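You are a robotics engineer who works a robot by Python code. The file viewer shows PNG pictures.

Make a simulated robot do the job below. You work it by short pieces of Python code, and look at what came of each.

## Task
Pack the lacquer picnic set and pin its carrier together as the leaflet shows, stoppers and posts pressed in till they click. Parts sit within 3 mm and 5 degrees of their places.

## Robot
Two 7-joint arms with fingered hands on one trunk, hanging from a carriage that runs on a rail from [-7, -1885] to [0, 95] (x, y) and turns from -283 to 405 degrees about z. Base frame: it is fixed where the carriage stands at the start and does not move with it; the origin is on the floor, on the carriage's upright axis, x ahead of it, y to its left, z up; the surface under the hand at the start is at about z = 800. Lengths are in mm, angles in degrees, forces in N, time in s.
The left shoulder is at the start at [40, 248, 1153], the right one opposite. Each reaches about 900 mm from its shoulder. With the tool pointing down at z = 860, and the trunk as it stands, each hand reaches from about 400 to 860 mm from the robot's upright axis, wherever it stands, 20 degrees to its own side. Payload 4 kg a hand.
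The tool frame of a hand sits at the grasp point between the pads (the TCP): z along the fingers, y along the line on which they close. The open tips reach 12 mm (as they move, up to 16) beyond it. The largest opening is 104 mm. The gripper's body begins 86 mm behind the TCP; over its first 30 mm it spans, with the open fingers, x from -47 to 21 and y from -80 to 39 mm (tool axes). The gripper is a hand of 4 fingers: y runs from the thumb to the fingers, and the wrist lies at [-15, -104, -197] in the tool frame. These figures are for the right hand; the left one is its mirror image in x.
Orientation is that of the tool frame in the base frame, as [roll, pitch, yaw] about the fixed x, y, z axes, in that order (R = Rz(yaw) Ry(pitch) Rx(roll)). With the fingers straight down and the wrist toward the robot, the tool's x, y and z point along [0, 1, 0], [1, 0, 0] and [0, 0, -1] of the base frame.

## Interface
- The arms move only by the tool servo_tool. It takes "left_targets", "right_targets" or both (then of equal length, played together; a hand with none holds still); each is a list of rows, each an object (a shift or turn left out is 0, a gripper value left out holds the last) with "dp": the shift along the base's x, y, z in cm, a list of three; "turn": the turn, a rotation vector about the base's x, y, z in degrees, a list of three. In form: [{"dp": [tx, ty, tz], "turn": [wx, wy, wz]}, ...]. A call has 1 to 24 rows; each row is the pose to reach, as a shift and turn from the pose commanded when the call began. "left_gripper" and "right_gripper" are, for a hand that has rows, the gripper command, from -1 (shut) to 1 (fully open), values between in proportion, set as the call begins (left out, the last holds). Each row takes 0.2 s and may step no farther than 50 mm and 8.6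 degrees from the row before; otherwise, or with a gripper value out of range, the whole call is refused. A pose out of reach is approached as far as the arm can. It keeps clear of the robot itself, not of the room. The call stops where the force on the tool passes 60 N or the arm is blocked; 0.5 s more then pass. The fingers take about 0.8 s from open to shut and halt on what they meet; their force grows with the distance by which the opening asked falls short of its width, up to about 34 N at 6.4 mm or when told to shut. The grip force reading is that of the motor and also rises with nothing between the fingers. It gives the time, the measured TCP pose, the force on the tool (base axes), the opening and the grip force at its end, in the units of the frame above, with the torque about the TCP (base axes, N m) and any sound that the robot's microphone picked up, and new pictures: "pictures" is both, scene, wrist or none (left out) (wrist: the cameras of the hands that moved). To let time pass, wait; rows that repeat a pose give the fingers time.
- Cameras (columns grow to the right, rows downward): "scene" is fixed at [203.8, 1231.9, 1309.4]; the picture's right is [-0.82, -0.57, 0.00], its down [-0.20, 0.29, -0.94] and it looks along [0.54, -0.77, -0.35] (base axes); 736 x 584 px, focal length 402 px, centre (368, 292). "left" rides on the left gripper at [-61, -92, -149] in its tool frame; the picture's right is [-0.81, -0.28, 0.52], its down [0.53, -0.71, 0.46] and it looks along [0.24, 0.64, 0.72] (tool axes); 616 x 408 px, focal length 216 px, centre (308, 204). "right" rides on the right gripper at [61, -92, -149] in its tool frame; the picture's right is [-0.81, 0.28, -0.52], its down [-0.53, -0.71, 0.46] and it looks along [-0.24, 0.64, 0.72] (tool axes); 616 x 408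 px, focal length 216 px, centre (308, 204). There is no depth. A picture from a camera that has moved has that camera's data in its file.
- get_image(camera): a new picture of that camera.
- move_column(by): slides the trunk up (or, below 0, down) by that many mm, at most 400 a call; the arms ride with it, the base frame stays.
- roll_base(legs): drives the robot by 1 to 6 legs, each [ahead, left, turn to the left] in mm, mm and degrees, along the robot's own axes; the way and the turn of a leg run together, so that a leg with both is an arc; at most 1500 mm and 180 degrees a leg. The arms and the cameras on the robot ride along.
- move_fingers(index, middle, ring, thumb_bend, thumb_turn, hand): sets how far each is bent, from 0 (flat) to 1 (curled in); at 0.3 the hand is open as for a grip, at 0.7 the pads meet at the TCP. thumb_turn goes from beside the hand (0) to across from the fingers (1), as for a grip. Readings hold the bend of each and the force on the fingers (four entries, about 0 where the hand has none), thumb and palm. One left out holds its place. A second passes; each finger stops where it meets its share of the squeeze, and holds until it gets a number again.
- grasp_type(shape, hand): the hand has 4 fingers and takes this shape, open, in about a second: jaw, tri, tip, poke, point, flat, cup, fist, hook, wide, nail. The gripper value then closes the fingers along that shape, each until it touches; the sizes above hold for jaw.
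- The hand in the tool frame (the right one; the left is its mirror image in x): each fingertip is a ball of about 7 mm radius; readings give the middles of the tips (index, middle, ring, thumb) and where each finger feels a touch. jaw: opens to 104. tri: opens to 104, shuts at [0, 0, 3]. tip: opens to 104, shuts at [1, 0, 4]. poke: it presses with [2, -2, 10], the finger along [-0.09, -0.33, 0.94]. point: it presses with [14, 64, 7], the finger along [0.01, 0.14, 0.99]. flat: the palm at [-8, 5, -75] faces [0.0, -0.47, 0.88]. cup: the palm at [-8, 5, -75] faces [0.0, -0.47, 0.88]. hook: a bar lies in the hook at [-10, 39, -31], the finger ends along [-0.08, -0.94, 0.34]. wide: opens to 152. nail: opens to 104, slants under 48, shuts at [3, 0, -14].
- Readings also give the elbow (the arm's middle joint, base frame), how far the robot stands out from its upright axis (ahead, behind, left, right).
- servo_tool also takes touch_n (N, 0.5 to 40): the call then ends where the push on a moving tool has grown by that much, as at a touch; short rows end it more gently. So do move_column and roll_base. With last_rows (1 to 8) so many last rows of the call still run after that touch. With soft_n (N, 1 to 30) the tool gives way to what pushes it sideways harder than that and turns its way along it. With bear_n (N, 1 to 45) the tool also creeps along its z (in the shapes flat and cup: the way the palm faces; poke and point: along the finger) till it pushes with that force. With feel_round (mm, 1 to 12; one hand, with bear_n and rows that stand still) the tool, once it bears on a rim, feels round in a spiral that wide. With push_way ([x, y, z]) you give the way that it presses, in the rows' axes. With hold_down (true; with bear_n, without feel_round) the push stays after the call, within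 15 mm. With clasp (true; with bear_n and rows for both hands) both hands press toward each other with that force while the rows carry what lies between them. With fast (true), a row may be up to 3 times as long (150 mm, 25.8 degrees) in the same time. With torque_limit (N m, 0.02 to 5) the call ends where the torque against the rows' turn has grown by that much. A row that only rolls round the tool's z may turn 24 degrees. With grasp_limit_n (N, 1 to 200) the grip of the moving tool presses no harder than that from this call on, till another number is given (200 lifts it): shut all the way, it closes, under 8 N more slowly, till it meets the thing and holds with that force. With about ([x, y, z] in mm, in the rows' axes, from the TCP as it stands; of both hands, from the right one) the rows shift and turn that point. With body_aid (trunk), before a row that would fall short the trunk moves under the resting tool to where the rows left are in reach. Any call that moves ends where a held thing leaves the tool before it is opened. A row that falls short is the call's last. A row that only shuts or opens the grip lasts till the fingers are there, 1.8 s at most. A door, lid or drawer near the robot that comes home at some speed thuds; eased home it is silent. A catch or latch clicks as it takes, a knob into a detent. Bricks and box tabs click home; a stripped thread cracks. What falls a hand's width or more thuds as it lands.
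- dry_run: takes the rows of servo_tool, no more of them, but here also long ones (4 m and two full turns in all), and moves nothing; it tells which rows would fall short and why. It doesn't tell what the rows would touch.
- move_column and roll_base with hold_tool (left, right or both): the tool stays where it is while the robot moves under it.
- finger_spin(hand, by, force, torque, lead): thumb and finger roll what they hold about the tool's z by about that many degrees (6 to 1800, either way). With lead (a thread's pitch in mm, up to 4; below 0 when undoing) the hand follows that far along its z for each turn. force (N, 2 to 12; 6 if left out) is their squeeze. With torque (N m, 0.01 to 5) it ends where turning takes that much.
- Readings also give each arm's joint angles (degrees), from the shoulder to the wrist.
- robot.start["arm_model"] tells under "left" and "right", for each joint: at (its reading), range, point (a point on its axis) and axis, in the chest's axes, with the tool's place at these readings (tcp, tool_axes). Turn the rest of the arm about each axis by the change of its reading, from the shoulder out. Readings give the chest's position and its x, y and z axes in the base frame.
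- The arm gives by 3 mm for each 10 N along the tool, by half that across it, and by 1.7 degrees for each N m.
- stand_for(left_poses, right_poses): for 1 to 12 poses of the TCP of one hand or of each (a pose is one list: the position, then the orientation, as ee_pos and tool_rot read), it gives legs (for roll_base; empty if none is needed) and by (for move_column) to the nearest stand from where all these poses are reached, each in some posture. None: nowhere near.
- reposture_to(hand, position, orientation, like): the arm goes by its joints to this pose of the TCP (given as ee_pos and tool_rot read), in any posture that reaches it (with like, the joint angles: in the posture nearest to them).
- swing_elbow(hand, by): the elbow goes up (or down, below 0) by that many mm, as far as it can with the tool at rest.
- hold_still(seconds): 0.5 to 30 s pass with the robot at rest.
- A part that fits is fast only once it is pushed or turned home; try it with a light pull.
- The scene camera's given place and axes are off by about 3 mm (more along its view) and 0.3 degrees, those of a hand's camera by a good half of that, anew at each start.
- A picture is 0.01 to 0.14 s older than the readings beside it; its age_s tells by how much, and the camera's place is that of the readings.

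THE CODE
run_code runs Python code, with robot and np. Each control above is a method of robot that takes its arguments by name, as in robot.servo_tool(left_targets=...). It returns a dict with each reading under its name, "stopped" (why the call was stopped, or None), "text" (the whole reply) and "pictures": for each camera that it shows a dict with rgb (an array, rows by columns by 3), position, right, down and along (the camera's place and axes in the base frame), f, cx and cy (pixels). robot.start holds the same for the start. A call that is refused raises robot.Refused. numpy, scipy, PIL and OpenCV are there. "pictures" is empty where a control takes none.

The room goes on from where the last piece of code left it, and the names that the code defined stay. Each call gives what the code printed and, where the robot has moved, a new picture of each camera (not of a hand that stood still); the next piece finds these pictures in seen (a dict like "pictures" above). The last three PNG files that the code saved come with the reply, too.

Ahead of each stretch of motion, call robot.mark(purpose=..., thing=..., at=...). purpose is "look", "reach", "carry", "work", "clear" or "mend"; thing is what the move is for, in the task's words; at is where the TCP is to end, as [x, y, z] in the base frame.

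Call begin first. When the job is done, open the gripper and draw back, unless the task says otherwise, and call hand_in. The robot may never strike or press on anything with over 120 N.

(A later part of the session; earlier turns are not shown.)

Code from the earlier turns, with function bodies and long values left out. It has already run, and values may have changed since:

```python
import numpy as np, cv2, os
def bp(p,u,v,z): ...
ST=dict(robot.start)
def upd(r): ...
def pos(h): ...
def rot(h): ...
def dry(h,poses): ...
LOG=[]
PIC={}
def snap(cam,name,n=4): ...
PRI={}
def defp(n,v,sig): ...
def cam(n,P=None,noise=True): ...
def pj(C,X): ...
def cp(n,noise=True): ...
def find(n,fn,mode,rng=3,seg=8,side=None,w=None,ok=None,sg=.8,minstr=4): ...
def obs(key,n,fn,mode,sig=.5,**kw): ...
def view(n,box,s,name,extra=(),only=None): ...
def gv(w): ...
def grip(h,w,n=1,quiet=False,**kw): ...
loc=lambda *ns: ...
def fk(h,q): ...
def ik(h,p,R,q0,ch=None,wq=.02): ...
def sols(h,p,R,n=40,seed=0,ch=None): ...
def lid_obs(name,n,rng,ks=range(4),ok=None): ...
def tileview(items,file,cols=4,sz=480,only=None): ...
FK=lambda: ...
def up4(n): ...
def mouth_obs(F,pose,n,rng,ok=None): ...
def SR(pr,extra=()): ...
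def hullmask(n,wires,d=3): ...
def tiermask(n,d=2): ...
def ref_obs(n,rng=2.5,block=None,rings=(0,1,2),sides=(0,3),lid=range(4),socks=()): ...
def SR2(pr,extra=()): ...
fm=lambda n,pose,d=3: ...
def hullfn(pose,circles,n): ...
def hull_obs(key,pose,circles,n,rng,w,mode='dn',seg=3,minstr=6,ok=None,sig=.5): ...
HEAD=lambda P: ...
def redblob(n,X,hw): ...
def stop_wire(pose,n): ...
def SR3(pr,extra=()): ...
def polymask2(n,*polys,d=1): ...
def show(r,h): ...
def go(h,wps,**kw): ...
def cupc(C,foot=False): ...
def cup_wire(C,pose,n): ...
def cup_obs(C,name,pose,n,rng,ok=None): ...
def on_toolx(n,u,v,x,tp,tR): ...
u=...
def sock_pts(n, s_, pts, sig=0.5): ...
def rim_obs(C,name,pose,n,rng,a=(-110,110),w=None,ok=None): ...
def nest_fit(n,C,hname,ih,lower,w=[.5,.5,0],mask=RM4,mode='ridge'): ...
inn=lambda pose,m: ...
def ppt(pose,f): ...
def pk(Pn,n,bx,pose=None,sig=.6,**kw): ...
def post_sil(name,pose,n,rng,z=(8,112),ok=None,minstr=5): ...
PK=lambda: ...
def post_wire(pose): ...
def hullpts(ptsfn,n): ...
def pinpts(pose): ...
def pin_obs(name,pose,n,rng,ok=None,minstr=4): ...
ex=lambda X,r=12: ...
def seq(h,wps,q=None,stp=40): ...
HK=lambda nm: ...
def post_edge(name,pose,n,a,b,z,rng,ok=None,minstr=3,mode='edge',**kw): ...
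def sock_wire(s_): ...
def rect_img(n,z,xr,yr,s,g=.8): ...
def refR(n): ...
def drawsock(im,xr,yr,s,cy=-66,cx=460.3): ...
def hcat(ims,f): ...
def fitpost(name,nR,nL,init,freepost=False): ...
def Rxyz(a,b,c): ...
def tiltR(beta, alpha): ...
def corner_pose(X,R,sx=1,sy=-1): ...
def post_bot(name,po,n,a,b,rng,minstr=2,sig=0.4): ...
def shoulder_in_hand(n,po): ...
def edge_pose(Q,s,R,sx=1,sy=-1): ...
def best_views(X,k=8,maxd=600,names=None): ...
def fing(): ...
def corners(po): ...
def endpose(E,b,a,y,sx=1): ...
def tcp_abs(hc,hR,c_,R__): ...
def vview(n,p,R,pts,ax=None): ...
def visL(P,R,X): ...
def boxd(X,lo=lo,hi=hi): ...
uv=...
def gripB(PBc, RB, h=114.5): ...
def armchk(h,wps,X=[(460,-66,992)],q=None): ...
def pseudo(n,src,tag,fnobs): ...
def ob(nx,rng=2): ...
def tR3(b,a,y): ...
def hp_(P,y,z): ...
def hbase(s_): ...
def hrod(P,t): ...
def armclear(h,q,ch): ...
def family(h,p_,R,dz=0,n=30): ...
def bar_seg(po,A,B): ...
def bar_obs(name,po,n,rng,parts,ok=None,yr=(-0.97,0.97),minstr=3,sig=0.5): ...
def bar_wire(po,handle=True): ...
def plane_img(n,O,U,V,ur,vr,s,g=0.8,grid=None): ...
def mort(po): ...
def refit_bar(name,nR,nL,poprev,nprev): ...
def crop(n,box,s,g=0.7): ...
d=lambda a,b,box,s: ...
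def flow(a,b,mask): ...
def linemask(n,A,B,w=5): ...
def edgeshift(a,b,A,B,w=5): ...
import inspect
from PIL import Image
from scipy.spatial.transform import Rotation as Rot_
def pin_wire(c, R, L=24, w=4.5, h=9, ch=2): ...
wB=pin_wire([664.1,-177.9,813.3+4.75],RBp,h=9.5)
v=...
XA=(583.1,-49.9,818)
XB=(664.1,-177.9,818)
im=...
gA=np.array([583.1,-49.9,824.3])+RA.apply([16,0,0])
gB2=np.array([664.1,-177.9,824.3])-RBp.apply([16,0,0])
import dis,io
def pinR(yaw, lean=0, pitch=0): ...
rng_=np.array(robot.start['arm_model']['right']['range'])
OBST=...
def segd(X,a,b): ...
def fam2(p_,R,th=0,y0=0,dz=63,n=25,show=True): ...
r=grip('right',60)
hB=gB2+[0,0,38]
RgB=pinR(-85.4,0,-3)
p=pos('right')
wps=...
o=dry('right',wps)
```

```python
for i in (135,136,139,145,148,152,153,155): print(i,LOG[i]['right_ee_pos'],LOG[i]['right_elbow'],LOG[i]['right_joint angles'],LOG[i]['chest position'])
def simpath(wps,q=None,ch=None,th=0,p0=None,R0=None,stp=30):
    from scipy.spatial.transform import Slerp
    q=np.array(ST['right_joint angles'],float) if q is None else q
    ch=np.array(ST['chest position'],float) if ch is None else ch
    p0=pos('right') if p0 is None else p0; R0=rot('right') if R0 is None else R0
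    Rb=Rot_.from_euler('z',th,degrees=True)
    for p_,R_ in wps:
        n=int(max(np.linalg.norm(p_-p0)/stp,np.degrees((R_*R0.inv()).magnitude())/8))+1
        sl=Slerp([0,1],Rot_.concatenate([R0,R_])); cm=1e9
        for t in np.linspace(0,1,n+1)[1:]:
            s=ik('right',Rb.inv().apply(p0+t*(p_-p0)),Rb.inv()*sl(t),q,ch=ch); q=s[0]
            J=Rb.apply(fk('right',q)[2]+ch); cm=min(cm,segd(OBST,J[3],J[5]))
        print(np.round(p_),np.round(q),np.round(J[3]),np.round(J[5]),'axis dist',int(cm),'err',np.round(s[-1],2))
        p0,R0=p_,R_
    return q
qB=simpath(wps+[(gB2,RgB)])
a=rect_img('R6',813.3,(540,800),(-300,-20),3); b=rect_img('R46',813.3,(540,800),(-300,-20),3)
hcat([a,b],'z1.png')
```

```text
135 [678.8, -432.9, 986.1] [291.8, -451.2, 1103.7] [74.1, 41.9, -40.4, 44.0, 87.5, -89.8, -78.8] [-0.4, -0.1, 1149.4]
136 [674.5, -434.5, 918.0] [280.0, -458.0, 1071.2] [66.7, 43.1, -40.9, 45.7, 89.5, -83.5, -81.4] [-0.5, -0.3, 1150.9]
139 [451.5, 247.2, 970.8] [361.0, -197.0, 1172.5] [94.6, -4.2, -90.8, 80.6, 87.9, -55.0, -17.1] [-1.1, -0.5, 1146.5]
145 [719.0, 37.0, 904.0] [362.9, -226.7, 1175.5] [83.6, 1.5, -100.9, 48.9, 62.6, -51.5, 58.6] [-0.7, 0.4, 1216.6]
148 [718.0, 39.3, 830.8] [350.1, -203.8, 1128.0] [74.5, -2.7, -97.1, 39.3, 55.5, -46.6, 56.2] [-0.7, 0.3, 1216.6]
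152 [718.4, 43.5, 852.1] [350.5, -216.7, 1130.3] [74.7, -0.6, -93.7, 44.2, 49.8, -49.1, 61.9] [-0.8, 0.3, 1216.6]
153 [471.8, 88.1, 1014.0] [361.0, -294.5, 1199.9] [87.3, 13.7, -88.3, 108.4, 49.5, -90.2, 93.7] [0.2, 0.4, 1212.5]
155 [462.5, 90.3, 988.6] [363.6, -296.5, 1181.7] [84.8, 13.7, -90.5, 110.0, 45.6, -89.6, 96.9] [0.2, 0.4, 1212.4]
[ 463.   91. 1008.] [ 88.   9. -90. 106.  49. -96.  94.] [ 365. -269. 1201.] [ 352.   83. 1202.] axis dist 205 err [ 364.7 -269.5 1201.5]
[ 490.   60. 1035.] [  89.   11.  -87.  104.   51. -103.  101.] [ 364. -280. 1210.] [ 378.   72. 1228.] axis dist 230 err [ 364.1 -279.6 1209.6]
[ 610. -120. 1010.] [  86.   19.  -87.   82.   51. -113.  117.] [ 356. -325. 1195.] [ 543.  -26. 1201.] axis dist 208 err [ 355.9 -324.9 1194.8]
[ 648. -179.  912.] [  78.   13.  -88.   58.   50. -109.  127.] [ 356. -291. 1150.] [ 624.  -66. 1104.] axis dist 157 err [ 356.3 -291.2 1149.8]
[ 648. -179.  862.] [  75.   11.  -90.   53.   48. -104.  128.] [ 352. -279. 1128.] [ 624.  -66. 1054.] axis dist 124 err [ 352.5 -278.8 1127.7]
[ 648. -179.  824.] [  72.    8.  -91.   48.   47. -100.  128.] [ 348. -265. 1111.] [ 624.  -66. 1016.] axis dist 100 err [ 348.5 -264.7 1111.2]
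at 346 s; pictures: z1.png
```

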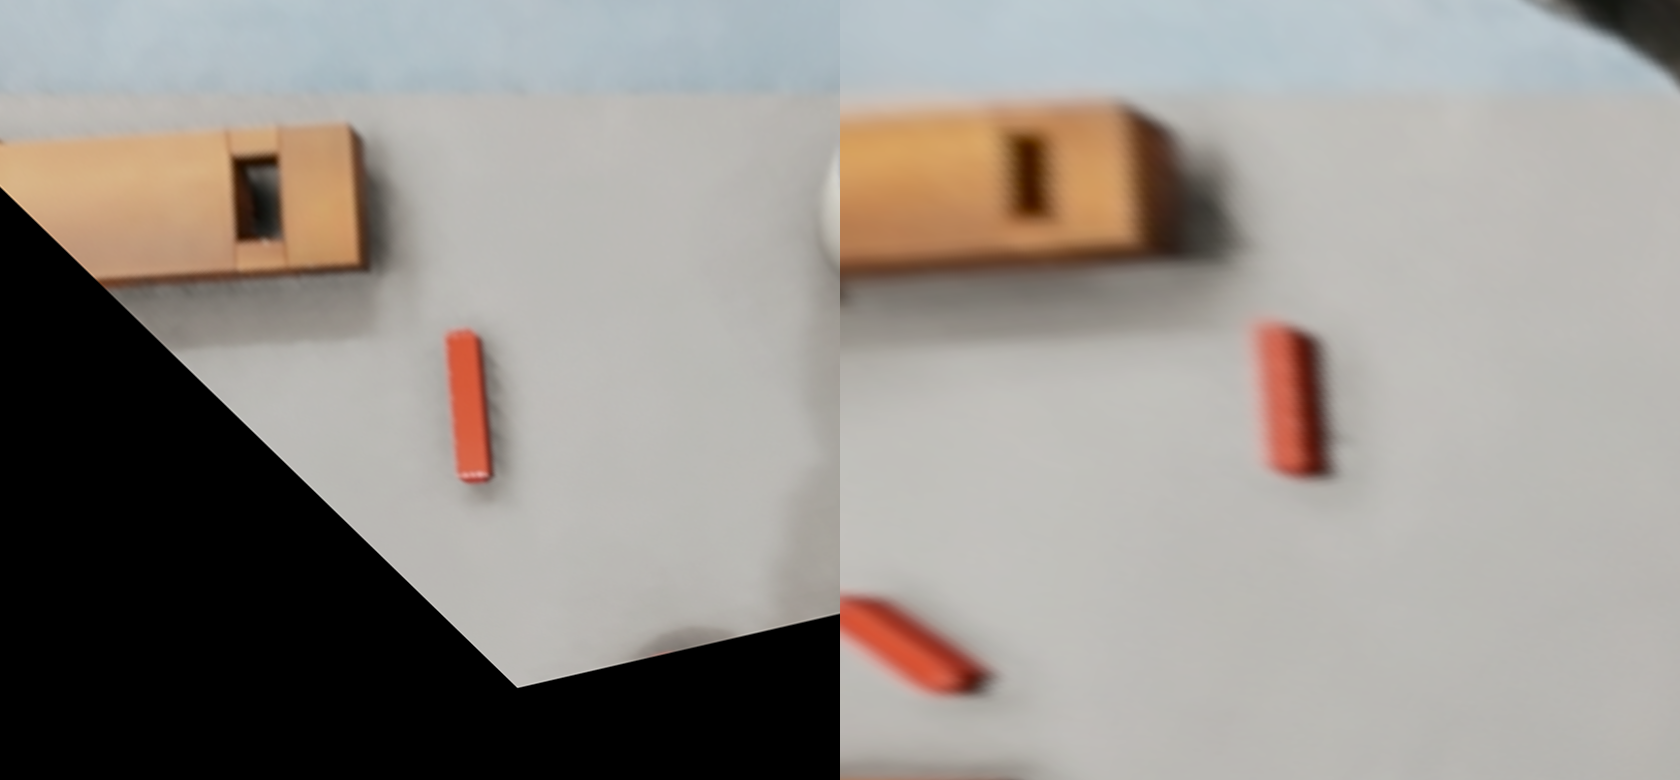

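```python
robot.mark(purpose="reach",thing="pin",at=[float(x) for x in gB2])
r=go('right',wps,grip=gv(70),step=40,blend=25)
print(ST['right_elbow'],ST['right_joint angles'])
r=robot.grasp_type(shape='tip',hand='right'); upd(r); LOG.append(r)
print(r.get('heard'),ST['right_fingertips'],ST['right_bend'],pos('right'))
snap('right','R70')
tileview([('R70',XB,45,wB)],'z1.png',cols=1,sz=700)
```

```text
right pos [ 646.3 -179.9  862. ] rot [ -2.3  -2.5 -85.5] F [0.8, 0.8, -0.9] T [-0.01, -0.03, 0.04] w 70.0 ff [0.0, 0.1, 0.1, 0.0, 0.0, 0.1] stop None t 349.8
[361.0, -274.6, 1152.4] [80.3, 10.4, -101.4, 53.4, 59.6, -100.3, 131.1]
None [[0.7, 59.5, 1.6], [-9.3, -2.6, -45.5], [-24.6, -6.8, -51.4], [-0.5, -59.9, 0.7]] [0.3, 0.92, 0.93, 0.35, 0.98] [ 647.6 -178.5  860.5]
at 351 s; pictures: scene, right, z1.png
```

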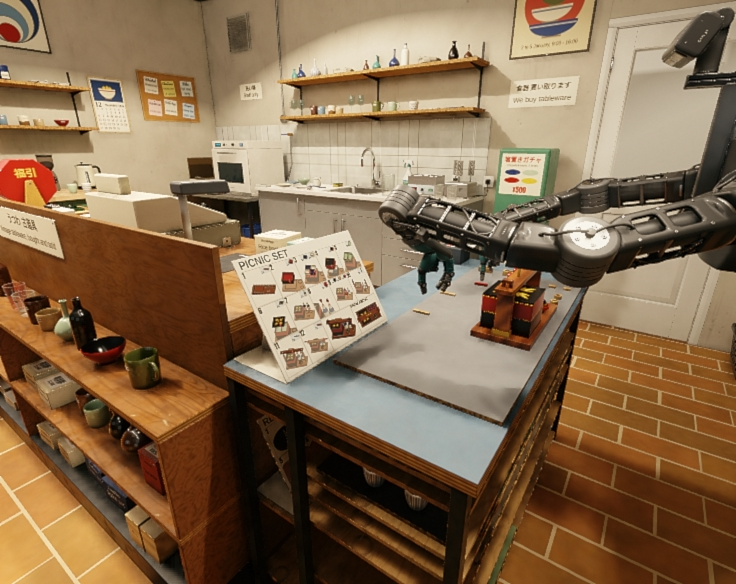

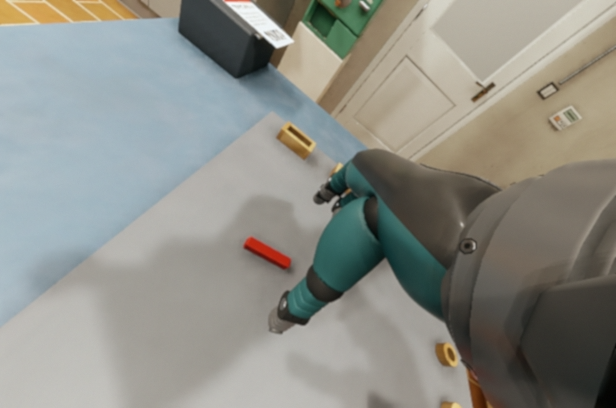

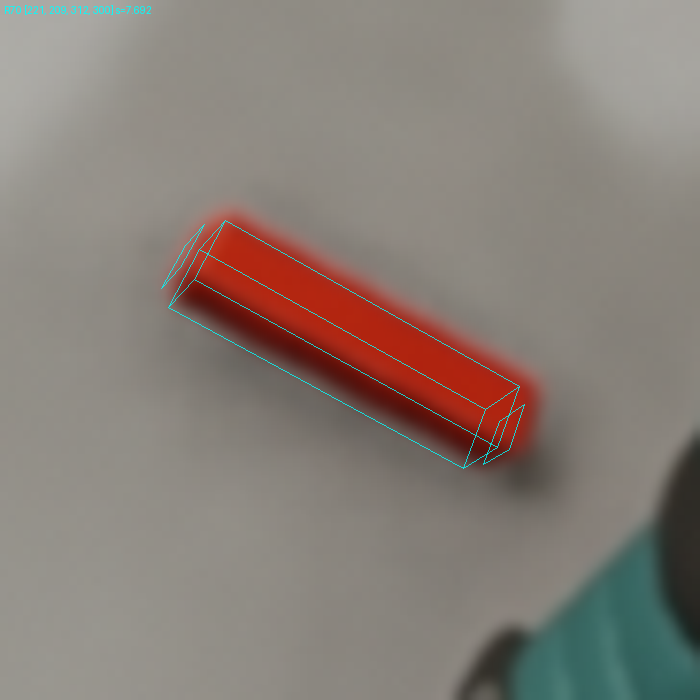

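```python
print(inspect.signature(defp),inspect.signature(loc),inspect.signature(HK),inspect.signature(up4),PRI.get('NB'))
print(cp('R70'))
print(type(PIC['R70']), list(PIC['R70'].keys()))
import cv2
from scipy.optimize import least_squares
from scipy.special import ndtr
from scipy.spatial import ConvexHull
def pin_verts(c,R,L=24,w=4.5,h=9.5,ch=2,cw=1.2):
    V=[]
    for x,ww,hh in [(-L,w-cw,h/2-cw),(-L+ch,w,h/2),(L-ch,w,h/2),(L,w-cw,h/2-cw)]:
        for sy in(-1,1):
            for sz in(-1,1): V.append([x,sy*ww,sz*hh])
    return np.array(c)+R.apply(np.array(V))
def sdist(poly,pts):
    H_=ConvexHull(poly); return (pts@H_.equations[:,:2].T+H_.equations[:,2]).max(1)
def redmap(n):
    im=PIC[n]['rgb'].astype(float)
    return im
im=redmap('R70'); uv=pj(cp('R70'),np.array([XB])); print(uv)
u,v=np.round(uv[0]).astype(int)
print(im[v-10:v+11,u].astype(int).T)
```

```text
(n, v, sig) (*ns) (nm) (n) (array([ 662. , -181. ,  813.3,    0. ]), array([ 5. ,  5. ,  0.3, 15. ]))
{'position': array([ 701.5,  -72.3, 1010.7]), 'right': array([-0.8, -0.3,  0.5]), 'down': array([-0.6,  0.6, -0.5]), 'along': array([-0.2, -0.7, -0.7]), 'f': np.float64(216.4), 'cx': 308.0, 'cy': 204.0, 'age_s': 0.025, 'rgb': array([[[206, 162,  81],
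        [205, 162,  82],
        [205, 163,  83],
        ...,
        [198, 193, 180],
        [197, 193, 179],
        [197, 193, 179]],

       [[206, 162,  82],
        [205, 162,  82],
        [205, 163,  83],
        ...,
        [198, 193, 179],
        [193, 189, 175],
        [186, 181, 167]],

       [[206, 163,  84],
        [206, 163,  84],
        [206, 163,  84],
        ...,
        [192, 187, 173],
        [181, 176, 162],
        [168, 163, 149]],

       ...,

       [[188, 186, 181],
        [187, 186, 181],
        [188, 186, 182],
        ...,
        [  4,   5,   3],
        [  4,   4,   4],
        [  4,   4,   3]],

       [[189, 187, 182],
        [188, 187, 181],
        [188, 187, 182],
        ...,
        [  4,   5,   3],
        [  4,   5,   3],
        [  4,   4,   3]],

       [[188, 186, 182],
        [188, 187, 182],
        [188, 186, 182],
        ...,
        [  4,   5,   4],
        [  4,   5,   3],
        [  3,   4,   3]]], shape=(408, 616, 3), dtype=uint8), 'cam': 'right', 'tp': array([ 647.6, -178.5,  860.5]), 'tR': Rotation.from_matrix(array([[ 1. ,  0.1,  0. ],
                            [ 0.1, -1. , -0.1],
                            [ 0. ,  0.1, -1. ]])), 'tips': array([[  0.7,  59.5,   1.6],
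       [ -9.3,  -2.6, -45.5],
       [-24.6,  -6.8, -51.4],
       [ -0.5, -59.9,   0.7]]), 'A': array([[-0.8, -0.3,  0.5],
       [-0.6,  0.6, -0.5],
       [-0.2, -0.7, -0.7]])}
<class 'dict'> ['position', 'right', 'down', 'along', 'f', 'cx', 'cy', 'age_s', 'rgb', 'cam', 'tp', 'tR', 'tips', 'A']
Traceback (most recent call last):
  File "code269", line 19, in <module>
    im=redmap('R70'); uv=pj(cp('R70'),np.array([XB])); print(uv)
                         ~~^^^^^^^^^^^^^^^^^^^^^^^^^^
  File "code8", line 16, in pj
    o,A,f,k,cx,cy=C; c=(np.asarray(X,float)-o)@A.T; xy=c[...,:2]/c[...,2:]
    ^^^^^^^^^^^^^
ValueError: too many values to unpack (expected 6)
at 351 s; pictures: none, as the robot has not moved
```

```python
from scipy.ndimage import gaussian_filter
def pin_faces(c,R,dim):
    L,w,h,ch,cw=dim
    V=pin_verts(c,R,L,w,h,ch,cw).reshape(4,4,3)[:,[0,1,3,2]]
    Fs=[V[0],V[3]]
    for s in range(3):
        for k in range(4):
            Fs.append(np.array([V[s,k],V[s,(k+1)%4],V[s+1,(k+1)%4],V[s+1,k]]))
    out=[]
    for F_ in Fs:
        nrm=np.cross(F_[2]-F_[0],F_[3]-F_[1]); nrm/=np.linalg.norm(nrm)
        if nrm@(F_.mean(0)-c)<0: nrm=-nrm
        out.append((F_,nrm))
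    return out
def polycov(poly,G,ss):
    e=np.roll(poly,-1,0)-poly; nr=np.c_[e[:,1],-e[:,0]]; nr/=np.linalg.norm(nr,axis=1)[:,None]+1e-12
    if ((poly.mean(0)-poly)*nr).sum()>0: nr=-nr
    dd=G@nr.T-(poly*nr).sum(1)
    return np.prod(np.clip(0.5-dd*ss,0,1),axis=-1)
PIXOFF=0.0
def matte(n,box,gam=1.0,k=None):
    im=(PIC[n]['rgb'][box[1]:box[3],box[0]:box[2]].astype(float)/255)**gam
    R_,G_=im[...,0],im[...,1]
    if k is None:
        bgm=(R_<1.2**gam*G_)&(R_>0.95*G_); k=np.median(R_[bgm]/G_[bgm])
    return R_-k*G_
def render_faces(C,faces,box,sig,ss=3,occ=None):
    us=box[0]+(np.arange((box[2]-box[0])*ss)+0.5)/ss-0.5+PIXOFF; vs=box[1]+(np.arange((box[3]-box[1])*ss)+0.5)/ss-0.5+PIXOFF
    G=np.stack(np.meshgrid(us,vs),-1); out=[]
    for F_,nr in faces:
        if nr@(C[0]-F_.mean(0))<=0: out.append(np.zeros((box[3]-box[1],box[2]-box[0]))); continue
        m=polycov(pj(C,F_),G,ss)
        if occ is not None: m=m*occ(G)
        m=gaussian_filter(m,sig*ss)
        out.append(m.reshape(box[3]-box[1],ss,box[2]-box[0],ss).mean((1,3)))
    return np.array(out)
from scipy.optimize import nnls
def pin_res(n,C,c,R,dim,sig,box,M,ok=None,ret=False):
    Fm=render_faces(C,pin_faces(np.array(c),R,dim),box,sig)
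    okk=np.ones(M.shape,bool) if ok is None else ok
    A_=Fm[:,okk].T; b=M[okk]
    a0=np.percentile(b,98)*0.7
    lam=0.35
    a=np.linalg.solve(A_.T@A_+lam*np.eye(len(Fm)),A_.T@b+lam*a0)
    res=A_@a-b
    if ret: return np.tensordot(a,Fm,1),a
    return res/0.03
def roi(C,c,R,pad=6):
    uv=pj(C,pin_verts(c,R)); return [max(int(uv[:,0].min()-pad),0),max(int(uv[:,1].min()-pad),0),min(int(uv[:,0].max()+pad+1),616),min(int(uv[:,1].max()+pad+1),408)]
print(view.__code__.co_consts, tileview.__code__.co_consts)
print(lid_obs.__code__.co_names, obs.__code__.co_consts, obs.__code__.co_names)
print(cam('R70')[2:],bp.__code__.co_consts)
```

```text
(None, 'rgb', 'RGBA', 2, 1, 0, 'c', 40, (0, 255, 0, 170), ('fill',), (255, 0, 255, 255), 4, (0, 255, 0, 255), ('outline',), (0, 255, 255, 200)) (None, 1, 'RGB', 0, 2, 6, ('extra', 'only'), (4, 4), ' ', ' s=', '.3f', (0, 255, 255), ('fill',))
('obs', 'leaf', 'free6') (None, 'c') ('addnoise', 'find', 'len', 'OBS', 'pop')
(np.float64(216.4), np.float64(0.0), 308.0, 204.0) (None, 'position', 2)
at 351 s; pictures: none, as the robot has not moved
```

```python
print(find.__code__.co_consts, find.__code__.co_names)
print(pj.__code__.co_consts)
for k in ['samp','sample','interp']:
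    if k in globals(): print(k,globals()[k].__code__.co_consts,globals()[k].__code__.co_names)
print([ (i.opname,i.argrepr) for i in dis.get_instructions(find) if i.argrepr in('0.5','map_coordinates')])
ins=list(dis.get_instructions(find))
for j,i in enumerate(ins):
    if i.argrepr=='0.5': print([x.argrepr for x in ins[max(0,j-8):j+3]])
```

```text
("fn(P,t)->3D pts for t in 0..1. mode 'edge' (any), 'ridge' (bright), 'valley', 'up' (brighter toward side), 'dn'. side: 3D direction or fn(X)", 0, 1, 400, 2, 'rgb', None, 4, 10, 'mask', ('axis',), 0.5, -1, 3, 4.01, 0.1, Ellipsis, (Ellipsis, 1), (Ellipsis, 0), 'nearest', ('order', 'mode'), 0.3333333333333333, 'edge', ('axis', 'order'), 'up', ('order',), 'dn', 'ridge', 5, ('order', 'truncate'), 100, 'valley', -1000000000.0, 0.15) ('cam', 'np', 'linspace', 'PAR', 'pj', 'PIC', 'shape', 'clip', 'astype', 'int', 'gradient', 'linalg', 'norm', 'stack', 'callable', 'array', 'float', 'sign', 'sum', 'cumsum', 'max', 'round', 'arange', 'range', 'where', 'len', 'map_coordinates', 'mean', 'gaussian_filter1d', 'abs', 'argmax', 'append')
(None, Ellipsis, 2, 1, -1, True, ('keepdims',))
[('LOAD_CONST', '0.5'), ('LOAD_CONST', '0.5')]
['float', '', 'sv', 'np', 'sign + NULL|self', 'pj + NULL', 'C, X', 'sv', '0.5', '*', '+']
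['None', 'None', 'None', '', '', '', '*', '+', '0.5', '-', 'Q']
at 351 s; pictures: none, as the robot has not moved
```

```python
PIXOFF=0.5
DIM=[24,4.5,9.5,2,1.2]
def Rz(a): return Rot_.from_euler('z',a,degrees=True)
def fit_flat(n,x0,gam=1.0,freedim=False,zm=813.3,noise=False,ok=None,show=None):
    C=cam(n,noise=noise)
    box=roi(C,np.array([x0[0],x0[1],zm+4.7]),Rz(x0[2]),8); M=matte(n,box,gam); M=M/np.percentile(M,98); M=np.maximum(M,-0.02)
    okk=None if ok is None else ok(box)
    def un(x):
        dim=list(DIM) if not freedim else [x[4],x[5],x[6],x[7],x[8]]
        return np.array([x[0],x[1],zm+dim[2]/2]),Rz(x[2]),dim,x[3]
    def f(x):
        c_,R_,dim,sg=un(x); r_=pin_res(n,C,c_,R_,dim,sg,box,M,okk)
        return np.r_[r_,(x[4:]-np.array(DIM))/np.array([.5,.3,.5,.5,.5])] if freedim else r_
    x=np.r_[x0,0.9,DIM] if freedim else np.r_[x0,0.9]
    s=least_squares(f,x,diff_step=None,x_scale=1.0,jac=lambda x:np.array([(f(x+0.05*e)-f(x-0.05*e))/0.1 for e in np.eye(len(x))]).T,max_nfev=15)
    print(n,'gam',gam,np.round(s.x,2),'rms',round(np.sqrt(np.mean(s.fun**2)),2))
    if show:
        c_,R_,dim,sg=un(s.x); mod,a=pin_res(n,C,c_,R_,dim,sg,box,M,okk,ret=True)
        Image.fromarray(np.clip(np.hstack([M,mod,0.5+3*(M-mod)])*220,0,255).astype(np.uint8)).resize((M.shape[1]*3*8,M.shape[0]*8),0).save(show)
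    return s.x
np.set_printoptions(precision=2,suppress=True)
for g in (1.0,2.2):
    x=fit_flat('R70',[663,-178.5,4.6],g); x=fit_flat('R70',x[:3],g,True,show='z%d.png'%(1 if g==1 else 2))
for n,x0 in [('R6',[664,-178,4.6]),('R25',[583,-50,55]),('R24',[583,-50,55]),('R15',[583,-50,55])]:
    for g in (1.0,2.2): fit_flat(n,x0,g,True)
```

```text
R70 gam 1.0 [ 663.17 -179.61    5.09    1.53] rms 0.67
R70 gam 1.0 [ 662.63 -180.2     5.19    1.37   25.13    5.13    7.58    1.85    1.76] rms 0.32
R70 gam 2.2 [ 663.5  -179.44    5.11    1.77] rms 1.09
R70 gam 2.2 [ 663.26 -178.8     5.17    1.37   24.65    5.17   10.3     1.54    1.75] rms 0.56
R6 gam 1.0 [ 662.89 -178.73    5.01    1.45   25.2     3.86   12.57    2.92    0.53] rms 0.54
R6 gam 2.2 [ 663.15 -177.37    5.03    1.49   25.82    4.12    7.3     2.48    1.35] rms 0.59
R25 gam 1.0 [583.37 -48.4   55.46   1.52  23.94   4.63   9.5    2.34   1.09] rms 0.76
R25 gam 2.2 [583.63 -48.92  55.8    1.31  23.89   5.06   9.61   3.86   0.65] rms 0.81
R24 gam 1.0 [583.68 -49.49  55.62   1.49  24.1    4.76   8.6    2.44   1.07] rms 0.62
R24 gam 2.2 [583.4  -49.51  55.92   1.43  23.88   4.5    8.52   4.7    0.2 ] rms 0.81
R15 gam 1.0 [584.47 -48.27  55.74   1.38  25.17   4.91   7.28   1.53   2.31] rms 1.26
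R15 gam 2.2 [587.18 -45.46  56.03   1.46  24.7    4.76   4.81   1.5    1.14] rms 1.2
at 351 s; pictures: z1.png, z2.png
```

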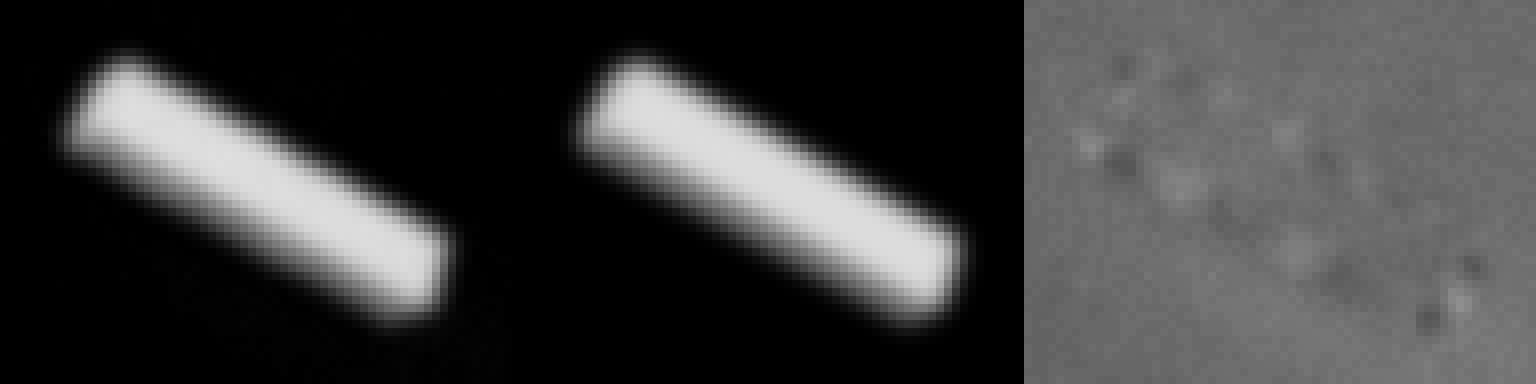

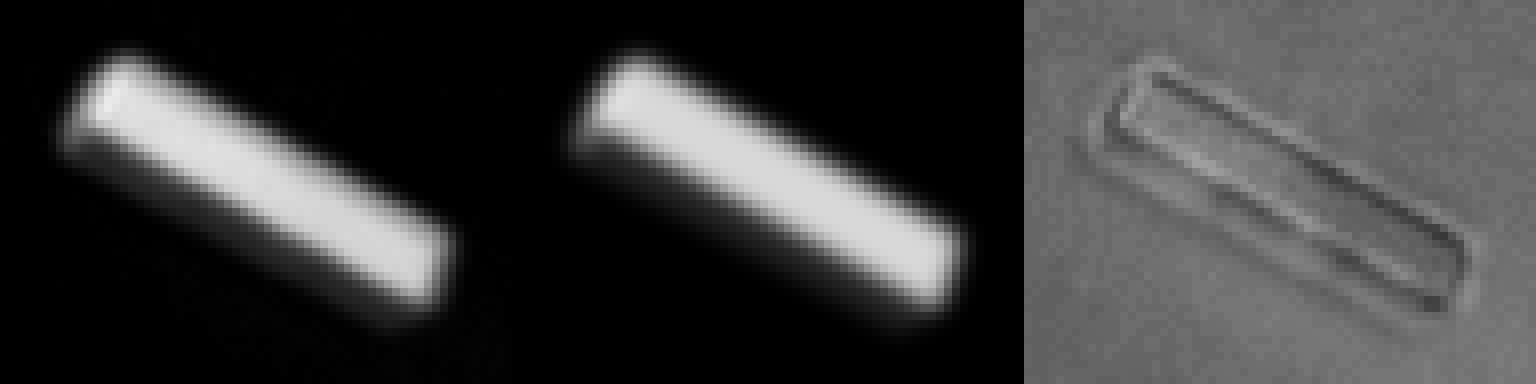

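```python
itemsA=[]
for X,nm in ((XA,'A'),(XB,'B')):
    for d_,n in best_views(X,k=60,maxd=345):
        C=cam(n); box=roi(C,np.array(X),Rz(55 if nm=='A' else 5),6)
        if box[2]-box[0]<12 or box[3]-box[1]<12: continue
        M=matte(n,box,1.0,1.08)
        if (M>0.2).sum()>60: itemsA.append((n,X,36,[]))
print([(i[0],i[1][0]) for i in itemsA])
tileview(itemsA[:40],'z1.png',cols=8,sz=220,only='xx')
```

```text
[('R25', 583.1), ('R24', 583.1), ('R15', 583.1), ('L13', 583.1), ('L14', 583.1), ('R14', 583.1), ('L23', 583.1), ('L24', 583.1), ('L12', 583.1), ('L17', 583.1), ('L6', 583.1), ('L22', 583.1), ('L5', 583.1), ('L16', 583.1), ('R22', 583.1), ('L28', 583.1), ('R17', 583.1), ('R27', 583.1), ('L27', 583.1), ('L26', 583.1), ('R16', 583.1), ('R21', 583.1), ('R26', 583.1), ('L38', 583.1), ('R42', 583.1), ('R8', 583.1), ('R0', 583.1), ('R1', 583.1), ('R23', 583.1), ('R43', 583.1), ('R44', 583.1), ('R28', 583.1), ('R39', 583.1), ('R40', 583.1), ('R33', 583.1), ('R34', 583.1), ('R41', 583.1), ('R37', 583.1), ('R35', 583.1), ('R36', 583.1), ('R38', 583.1), ('R32', 583.1), ('L37', 583.1), ('R6', 664.1), ('R70', 664.1), ('L17', 664.1), ('R15', 664.1), ('R20', 664.1), ('L16', 664.1), ('R14', 664.1), ('L28', 664.1), ('L26', 664.1), ('L27', 664.1), ('R23', 664.1), ('R28', 664.1)]
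at 351 s; pictures: z1.png
```

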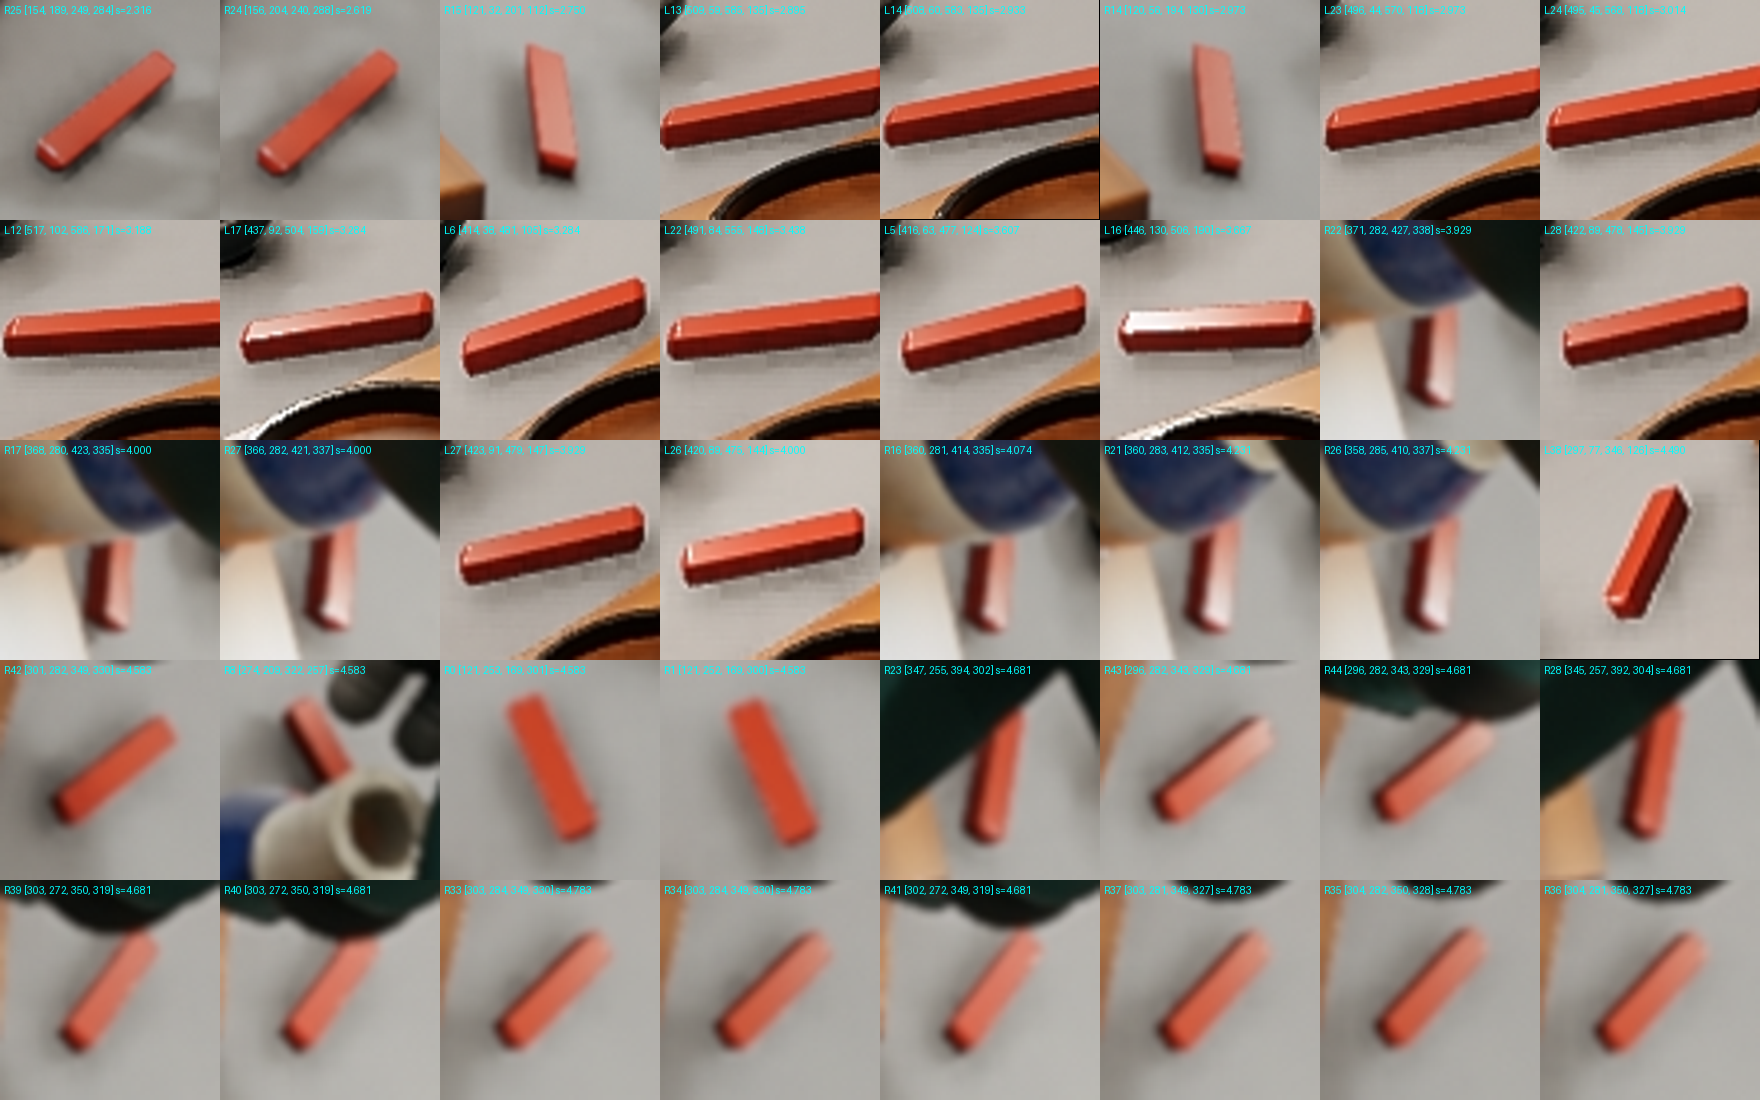

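```python
def near_ok(n,X,yaw,pad=4,noise=True):
    def f(box):
        C=cam(n,noise=noise); uv=pj(C,pin_verts(np.array(X),Rz(yaw)))
        G=np.stack(np.meshgrid(np.arange(box[0],box[2])+.5,np.arange(box[1],box[3])+.5),-1)
        return sdist(uv,G.reshape(-1,2)).reshape(G.shape[:2])<pad
    return f
_matte=matte
def matte(n,box,gam=1.0,k=None): return _matte(n,box,gam,1.07 if k is None else k)
for i,n in enumerate(['L23','L24','L22','L6','L5','L27','L38','L13']):
    x=fit_flat(n,[583.3,-49.3,55.5],1.0,True,noise=True,ok=near_ok(n,XA,55),show='z1.png' if n=='L24' else None)
for n in ['R0','R1','R42']: fit_flat(n,[583.3,-49.3,55.5],1.0,True,noise=True,ok=near_ok(n,XA,55))
tileview([('L24',XA,42,pin_wire([583.3,-49.3,813.3+4.5],Rz(55.5),L=24,w=4.5,h=9)),('L24',XA,42,[])],'z2.png',cols=2,sz=850,only='xx')
```

```text
L23 gam 1.0 [584.36 -49.8   56.49   1.02  24.58   5.26   8.13   2.71   1.12] rms 1.2
L24 gam 1.0 [584.31 -50.28  56.38   1.02  24.71   5.26   8.22   2.87   1.14] rms 1.19
L22 gam 1.0 [585.   -50.36  56.36   0.99  24.78   5.32   7.96   4.07   0.9 ] rms 1.38
L6 gam 1.0 [585.35 -50.81  55.88   0.99  24.63   5.49   8.08   8.49   0.42] rms 1.37
L5 gam 1.0 [585.18 -50.67  55.98   0.98  24.57   5.41   8.01  10.3    0.37] rms 1.42
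L27 gam 1.0 [585.3  -50.65  55.97   0.96  24.64   5.48   7.66  10.93   0.36] rms 1.4
L38 gam 1.0 [584.09 -52.28  56.26   0.93  23.26   5.22   8.02   2.5   -0.06] rms 1.1
L13 gam 1.0 [584.69 -49.17  56.38   1.02  24.65   5.34   8.26   2.24   1.41] rms 1.04
R0 gam 1.0 [583.8  -49.8   55.82   1.22  23.94   4.81   9.43   2.44   1.53] rms 0.67
R1 gam 1.0 [583.67 -50.11  55.71   1.23  23.9    4.84   9.3    2.47   1.52] rms 0.67
R42 gam 1.0 [584.66 -48.78  56.06   1.2   23.9    4.43   8.85   2.38   1.42] rms 0.94
at 351 s; pictures: z2.png
```

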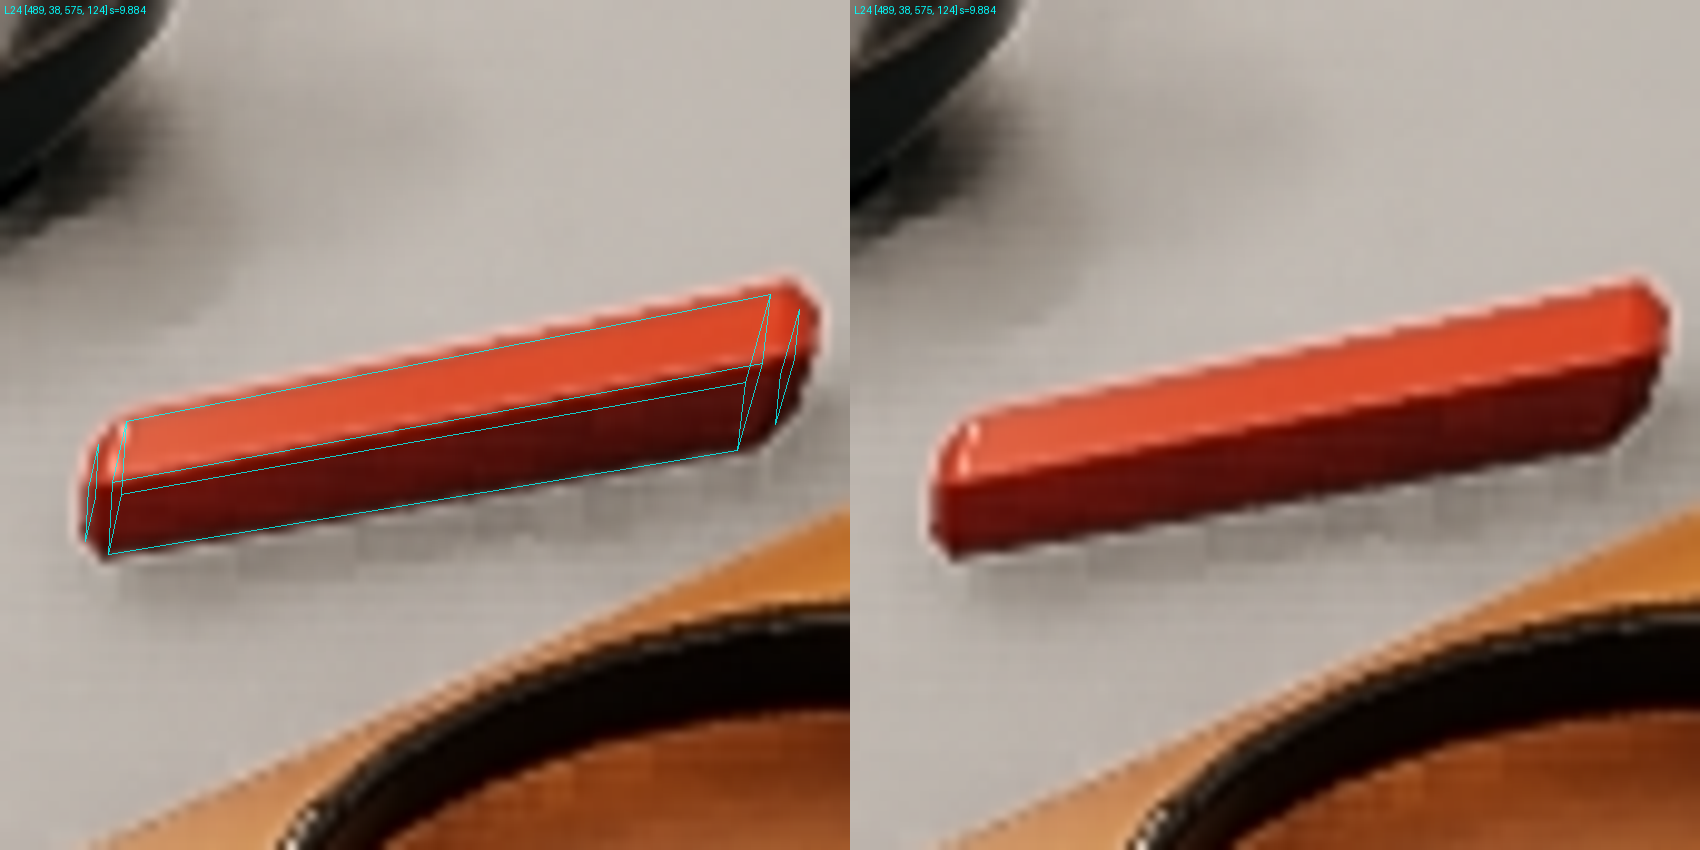

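```python
DIM=[24.3,4.7,9.0,2,1.5]
def tip_world(n,i):
    P_=PIC[n]; return P_['tp']+P_['tR'].apply(P_['tips'][i])
def ball_wire(n,X,r=7,noise=False):
    C=cam(n,noise=noise); v=X-C[0]; v/=np.linalg.norm(v); a=np.cross(v,[0,0,1.]); a/=np.linalg.norm(a); b=np.cross(v,a)
    t=np.linspace(0,2*np.pi,40)[:,None]; return X+r*(a*np.cos(t)+b*np.sin(t))
it=[]
for i in (0,3):
    X=tip_world('R70',i); it.append(('R70',X,25,[ball_wire('R70',X)]))
tileview(it,'z1.png',cols=2,sz=700,only='xx')
fit_flat('R70',[663,-179.5,5])
```

```text
R70 gam 1.0 [ 663.01 -179.69    5.1     1.35] rms 0.79
at 351 s; pictures: z1.png
```

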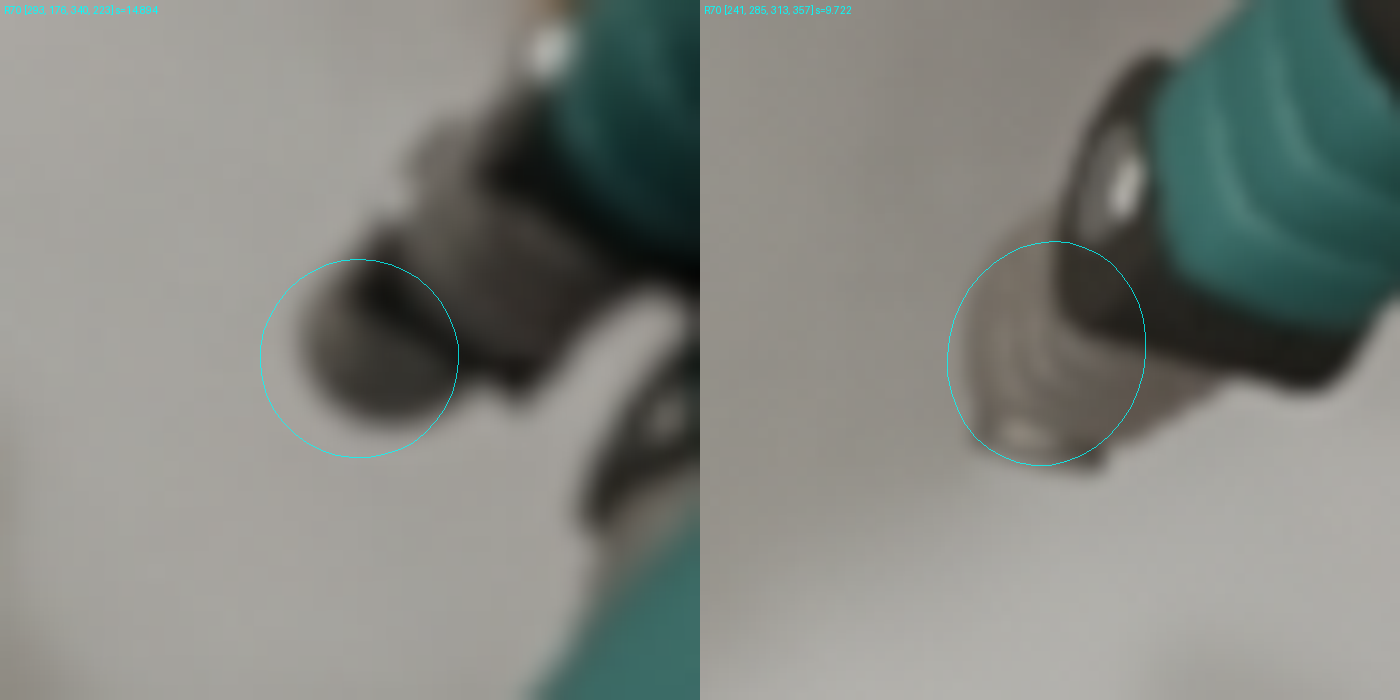

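```python
cB=np.array([663.0,-179.6]); yB=5.1
gB3=np.r_[cB-16.3*np.array([np.cos(np.radians(yB)),np.sin(np.radians(yB))]),828.]
RgB=pinR(yB-90,0,-2.5)
r=go('right',[(gB3,RgB)],grip=gv(22),step=12,grasp_limit_n=5)
snap('right','R71')
print(gB3,ST['right_fingertips'],ST['right_elbow'])
x=fit_flat('R71',[663,-179.5,5])
wB=pin_wire([x[0],x[1],817.8],Rz(x[2]),L=24.3,h=9)
X=(650,-180,820)
tileview([('R71',X,40,wB+[ball_wire('R71',tip_world('R71',i),6.5) for i in(0,3)]),('R71',X,40,[])],'z1.png',cols=2,sz=800,only='xx')
print(tip_world('R71',0),tip_world('R71',3))
```

```text
right pos [ 647.7 -181.7  829.1] rot [ -2.09  -1.96 -84.98] F [-0.4, 0.6, -0.4] T [-0.05, -0.02, 0.0] w 43.2 ff [0.1, 0.0, 0.1, 0.0, 0.1, 0.0] stop None t 354.2
[ 646.76 -181.05  828.  ] [[0.1, 25.5, 4.6], [-9.2, -3.7, -47.4], [-24.4, -7.2, -55.2], [-0.2, -28.2, 3.2]] [357.8, -268.4, 1131.3]
R71 gam 1.0 [ 664.3  -178.17    5.35    1.38] rms 0.88
[ 650.03 -207.28  825.66] [ 645.04 -153.8   824.62]
at 354 s; pictures: scene, right, z1.png
```

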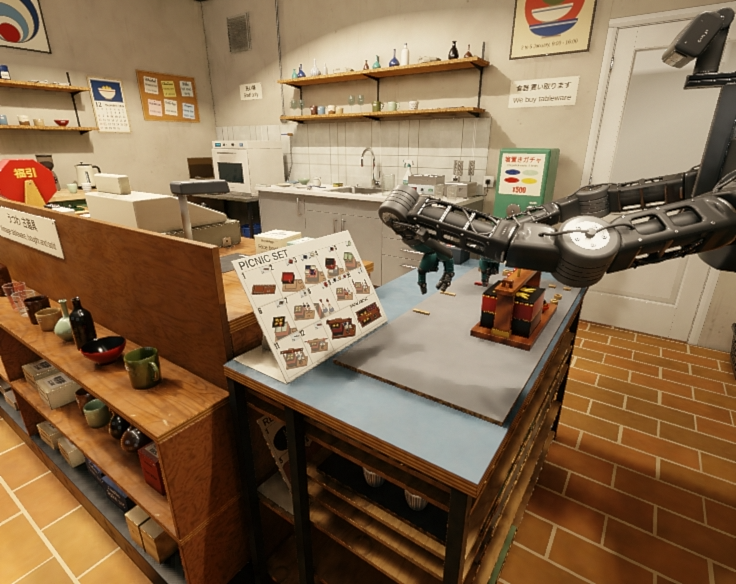

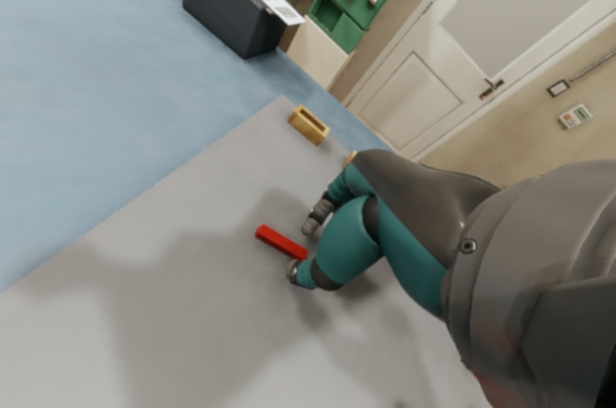

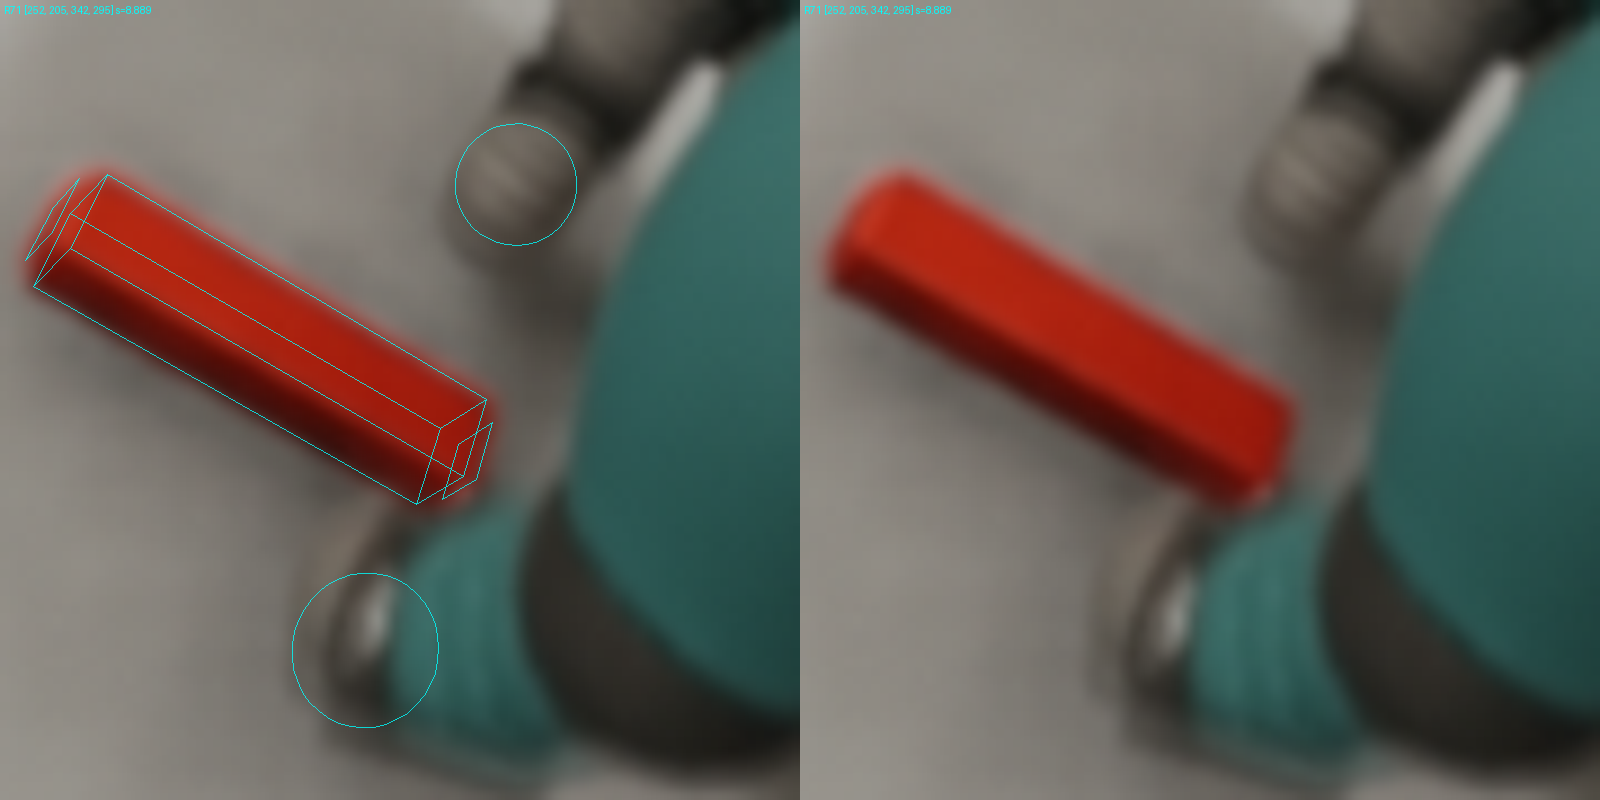

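```python
snap('right','R72')
P_=PIC['R72']; print(P_['tp'],P_['tips'],ST['right_gripper_width'],ST['clock'])
x=fit_flat('R72',[664,-178.5,5])
wB=pin_wire([x[0],x[1],817.8],Rz(x[2]),L=24.3,h=9)
tileview([('R72',X,40,wB+[ball_wire('R72',tip_world('R72',i),6.5) for i in(0,3)]),('R72',X,40,[])],'z1.png',cols=2,sz=800,only='xx')
print(tip_world('R72',0),tip_world('R72',3))
```

```text
[ 647.7 -181.7  829.1] [[  0.1  25.5   4.6]
 [ -9.2  -3.7 -47.4]
 [-24.4  -7.2 -55.2]
 [ -0.2 -28.2   3.2]] 43.2 354.2
R72 gam 1.0 [ 664.37 -178.27    5.56    1.38] rms 0.95
[ 650.03 -207.28  825.66] [ 645.04 -153.8   824.62]
at 354 s; pictures: z1.png
```

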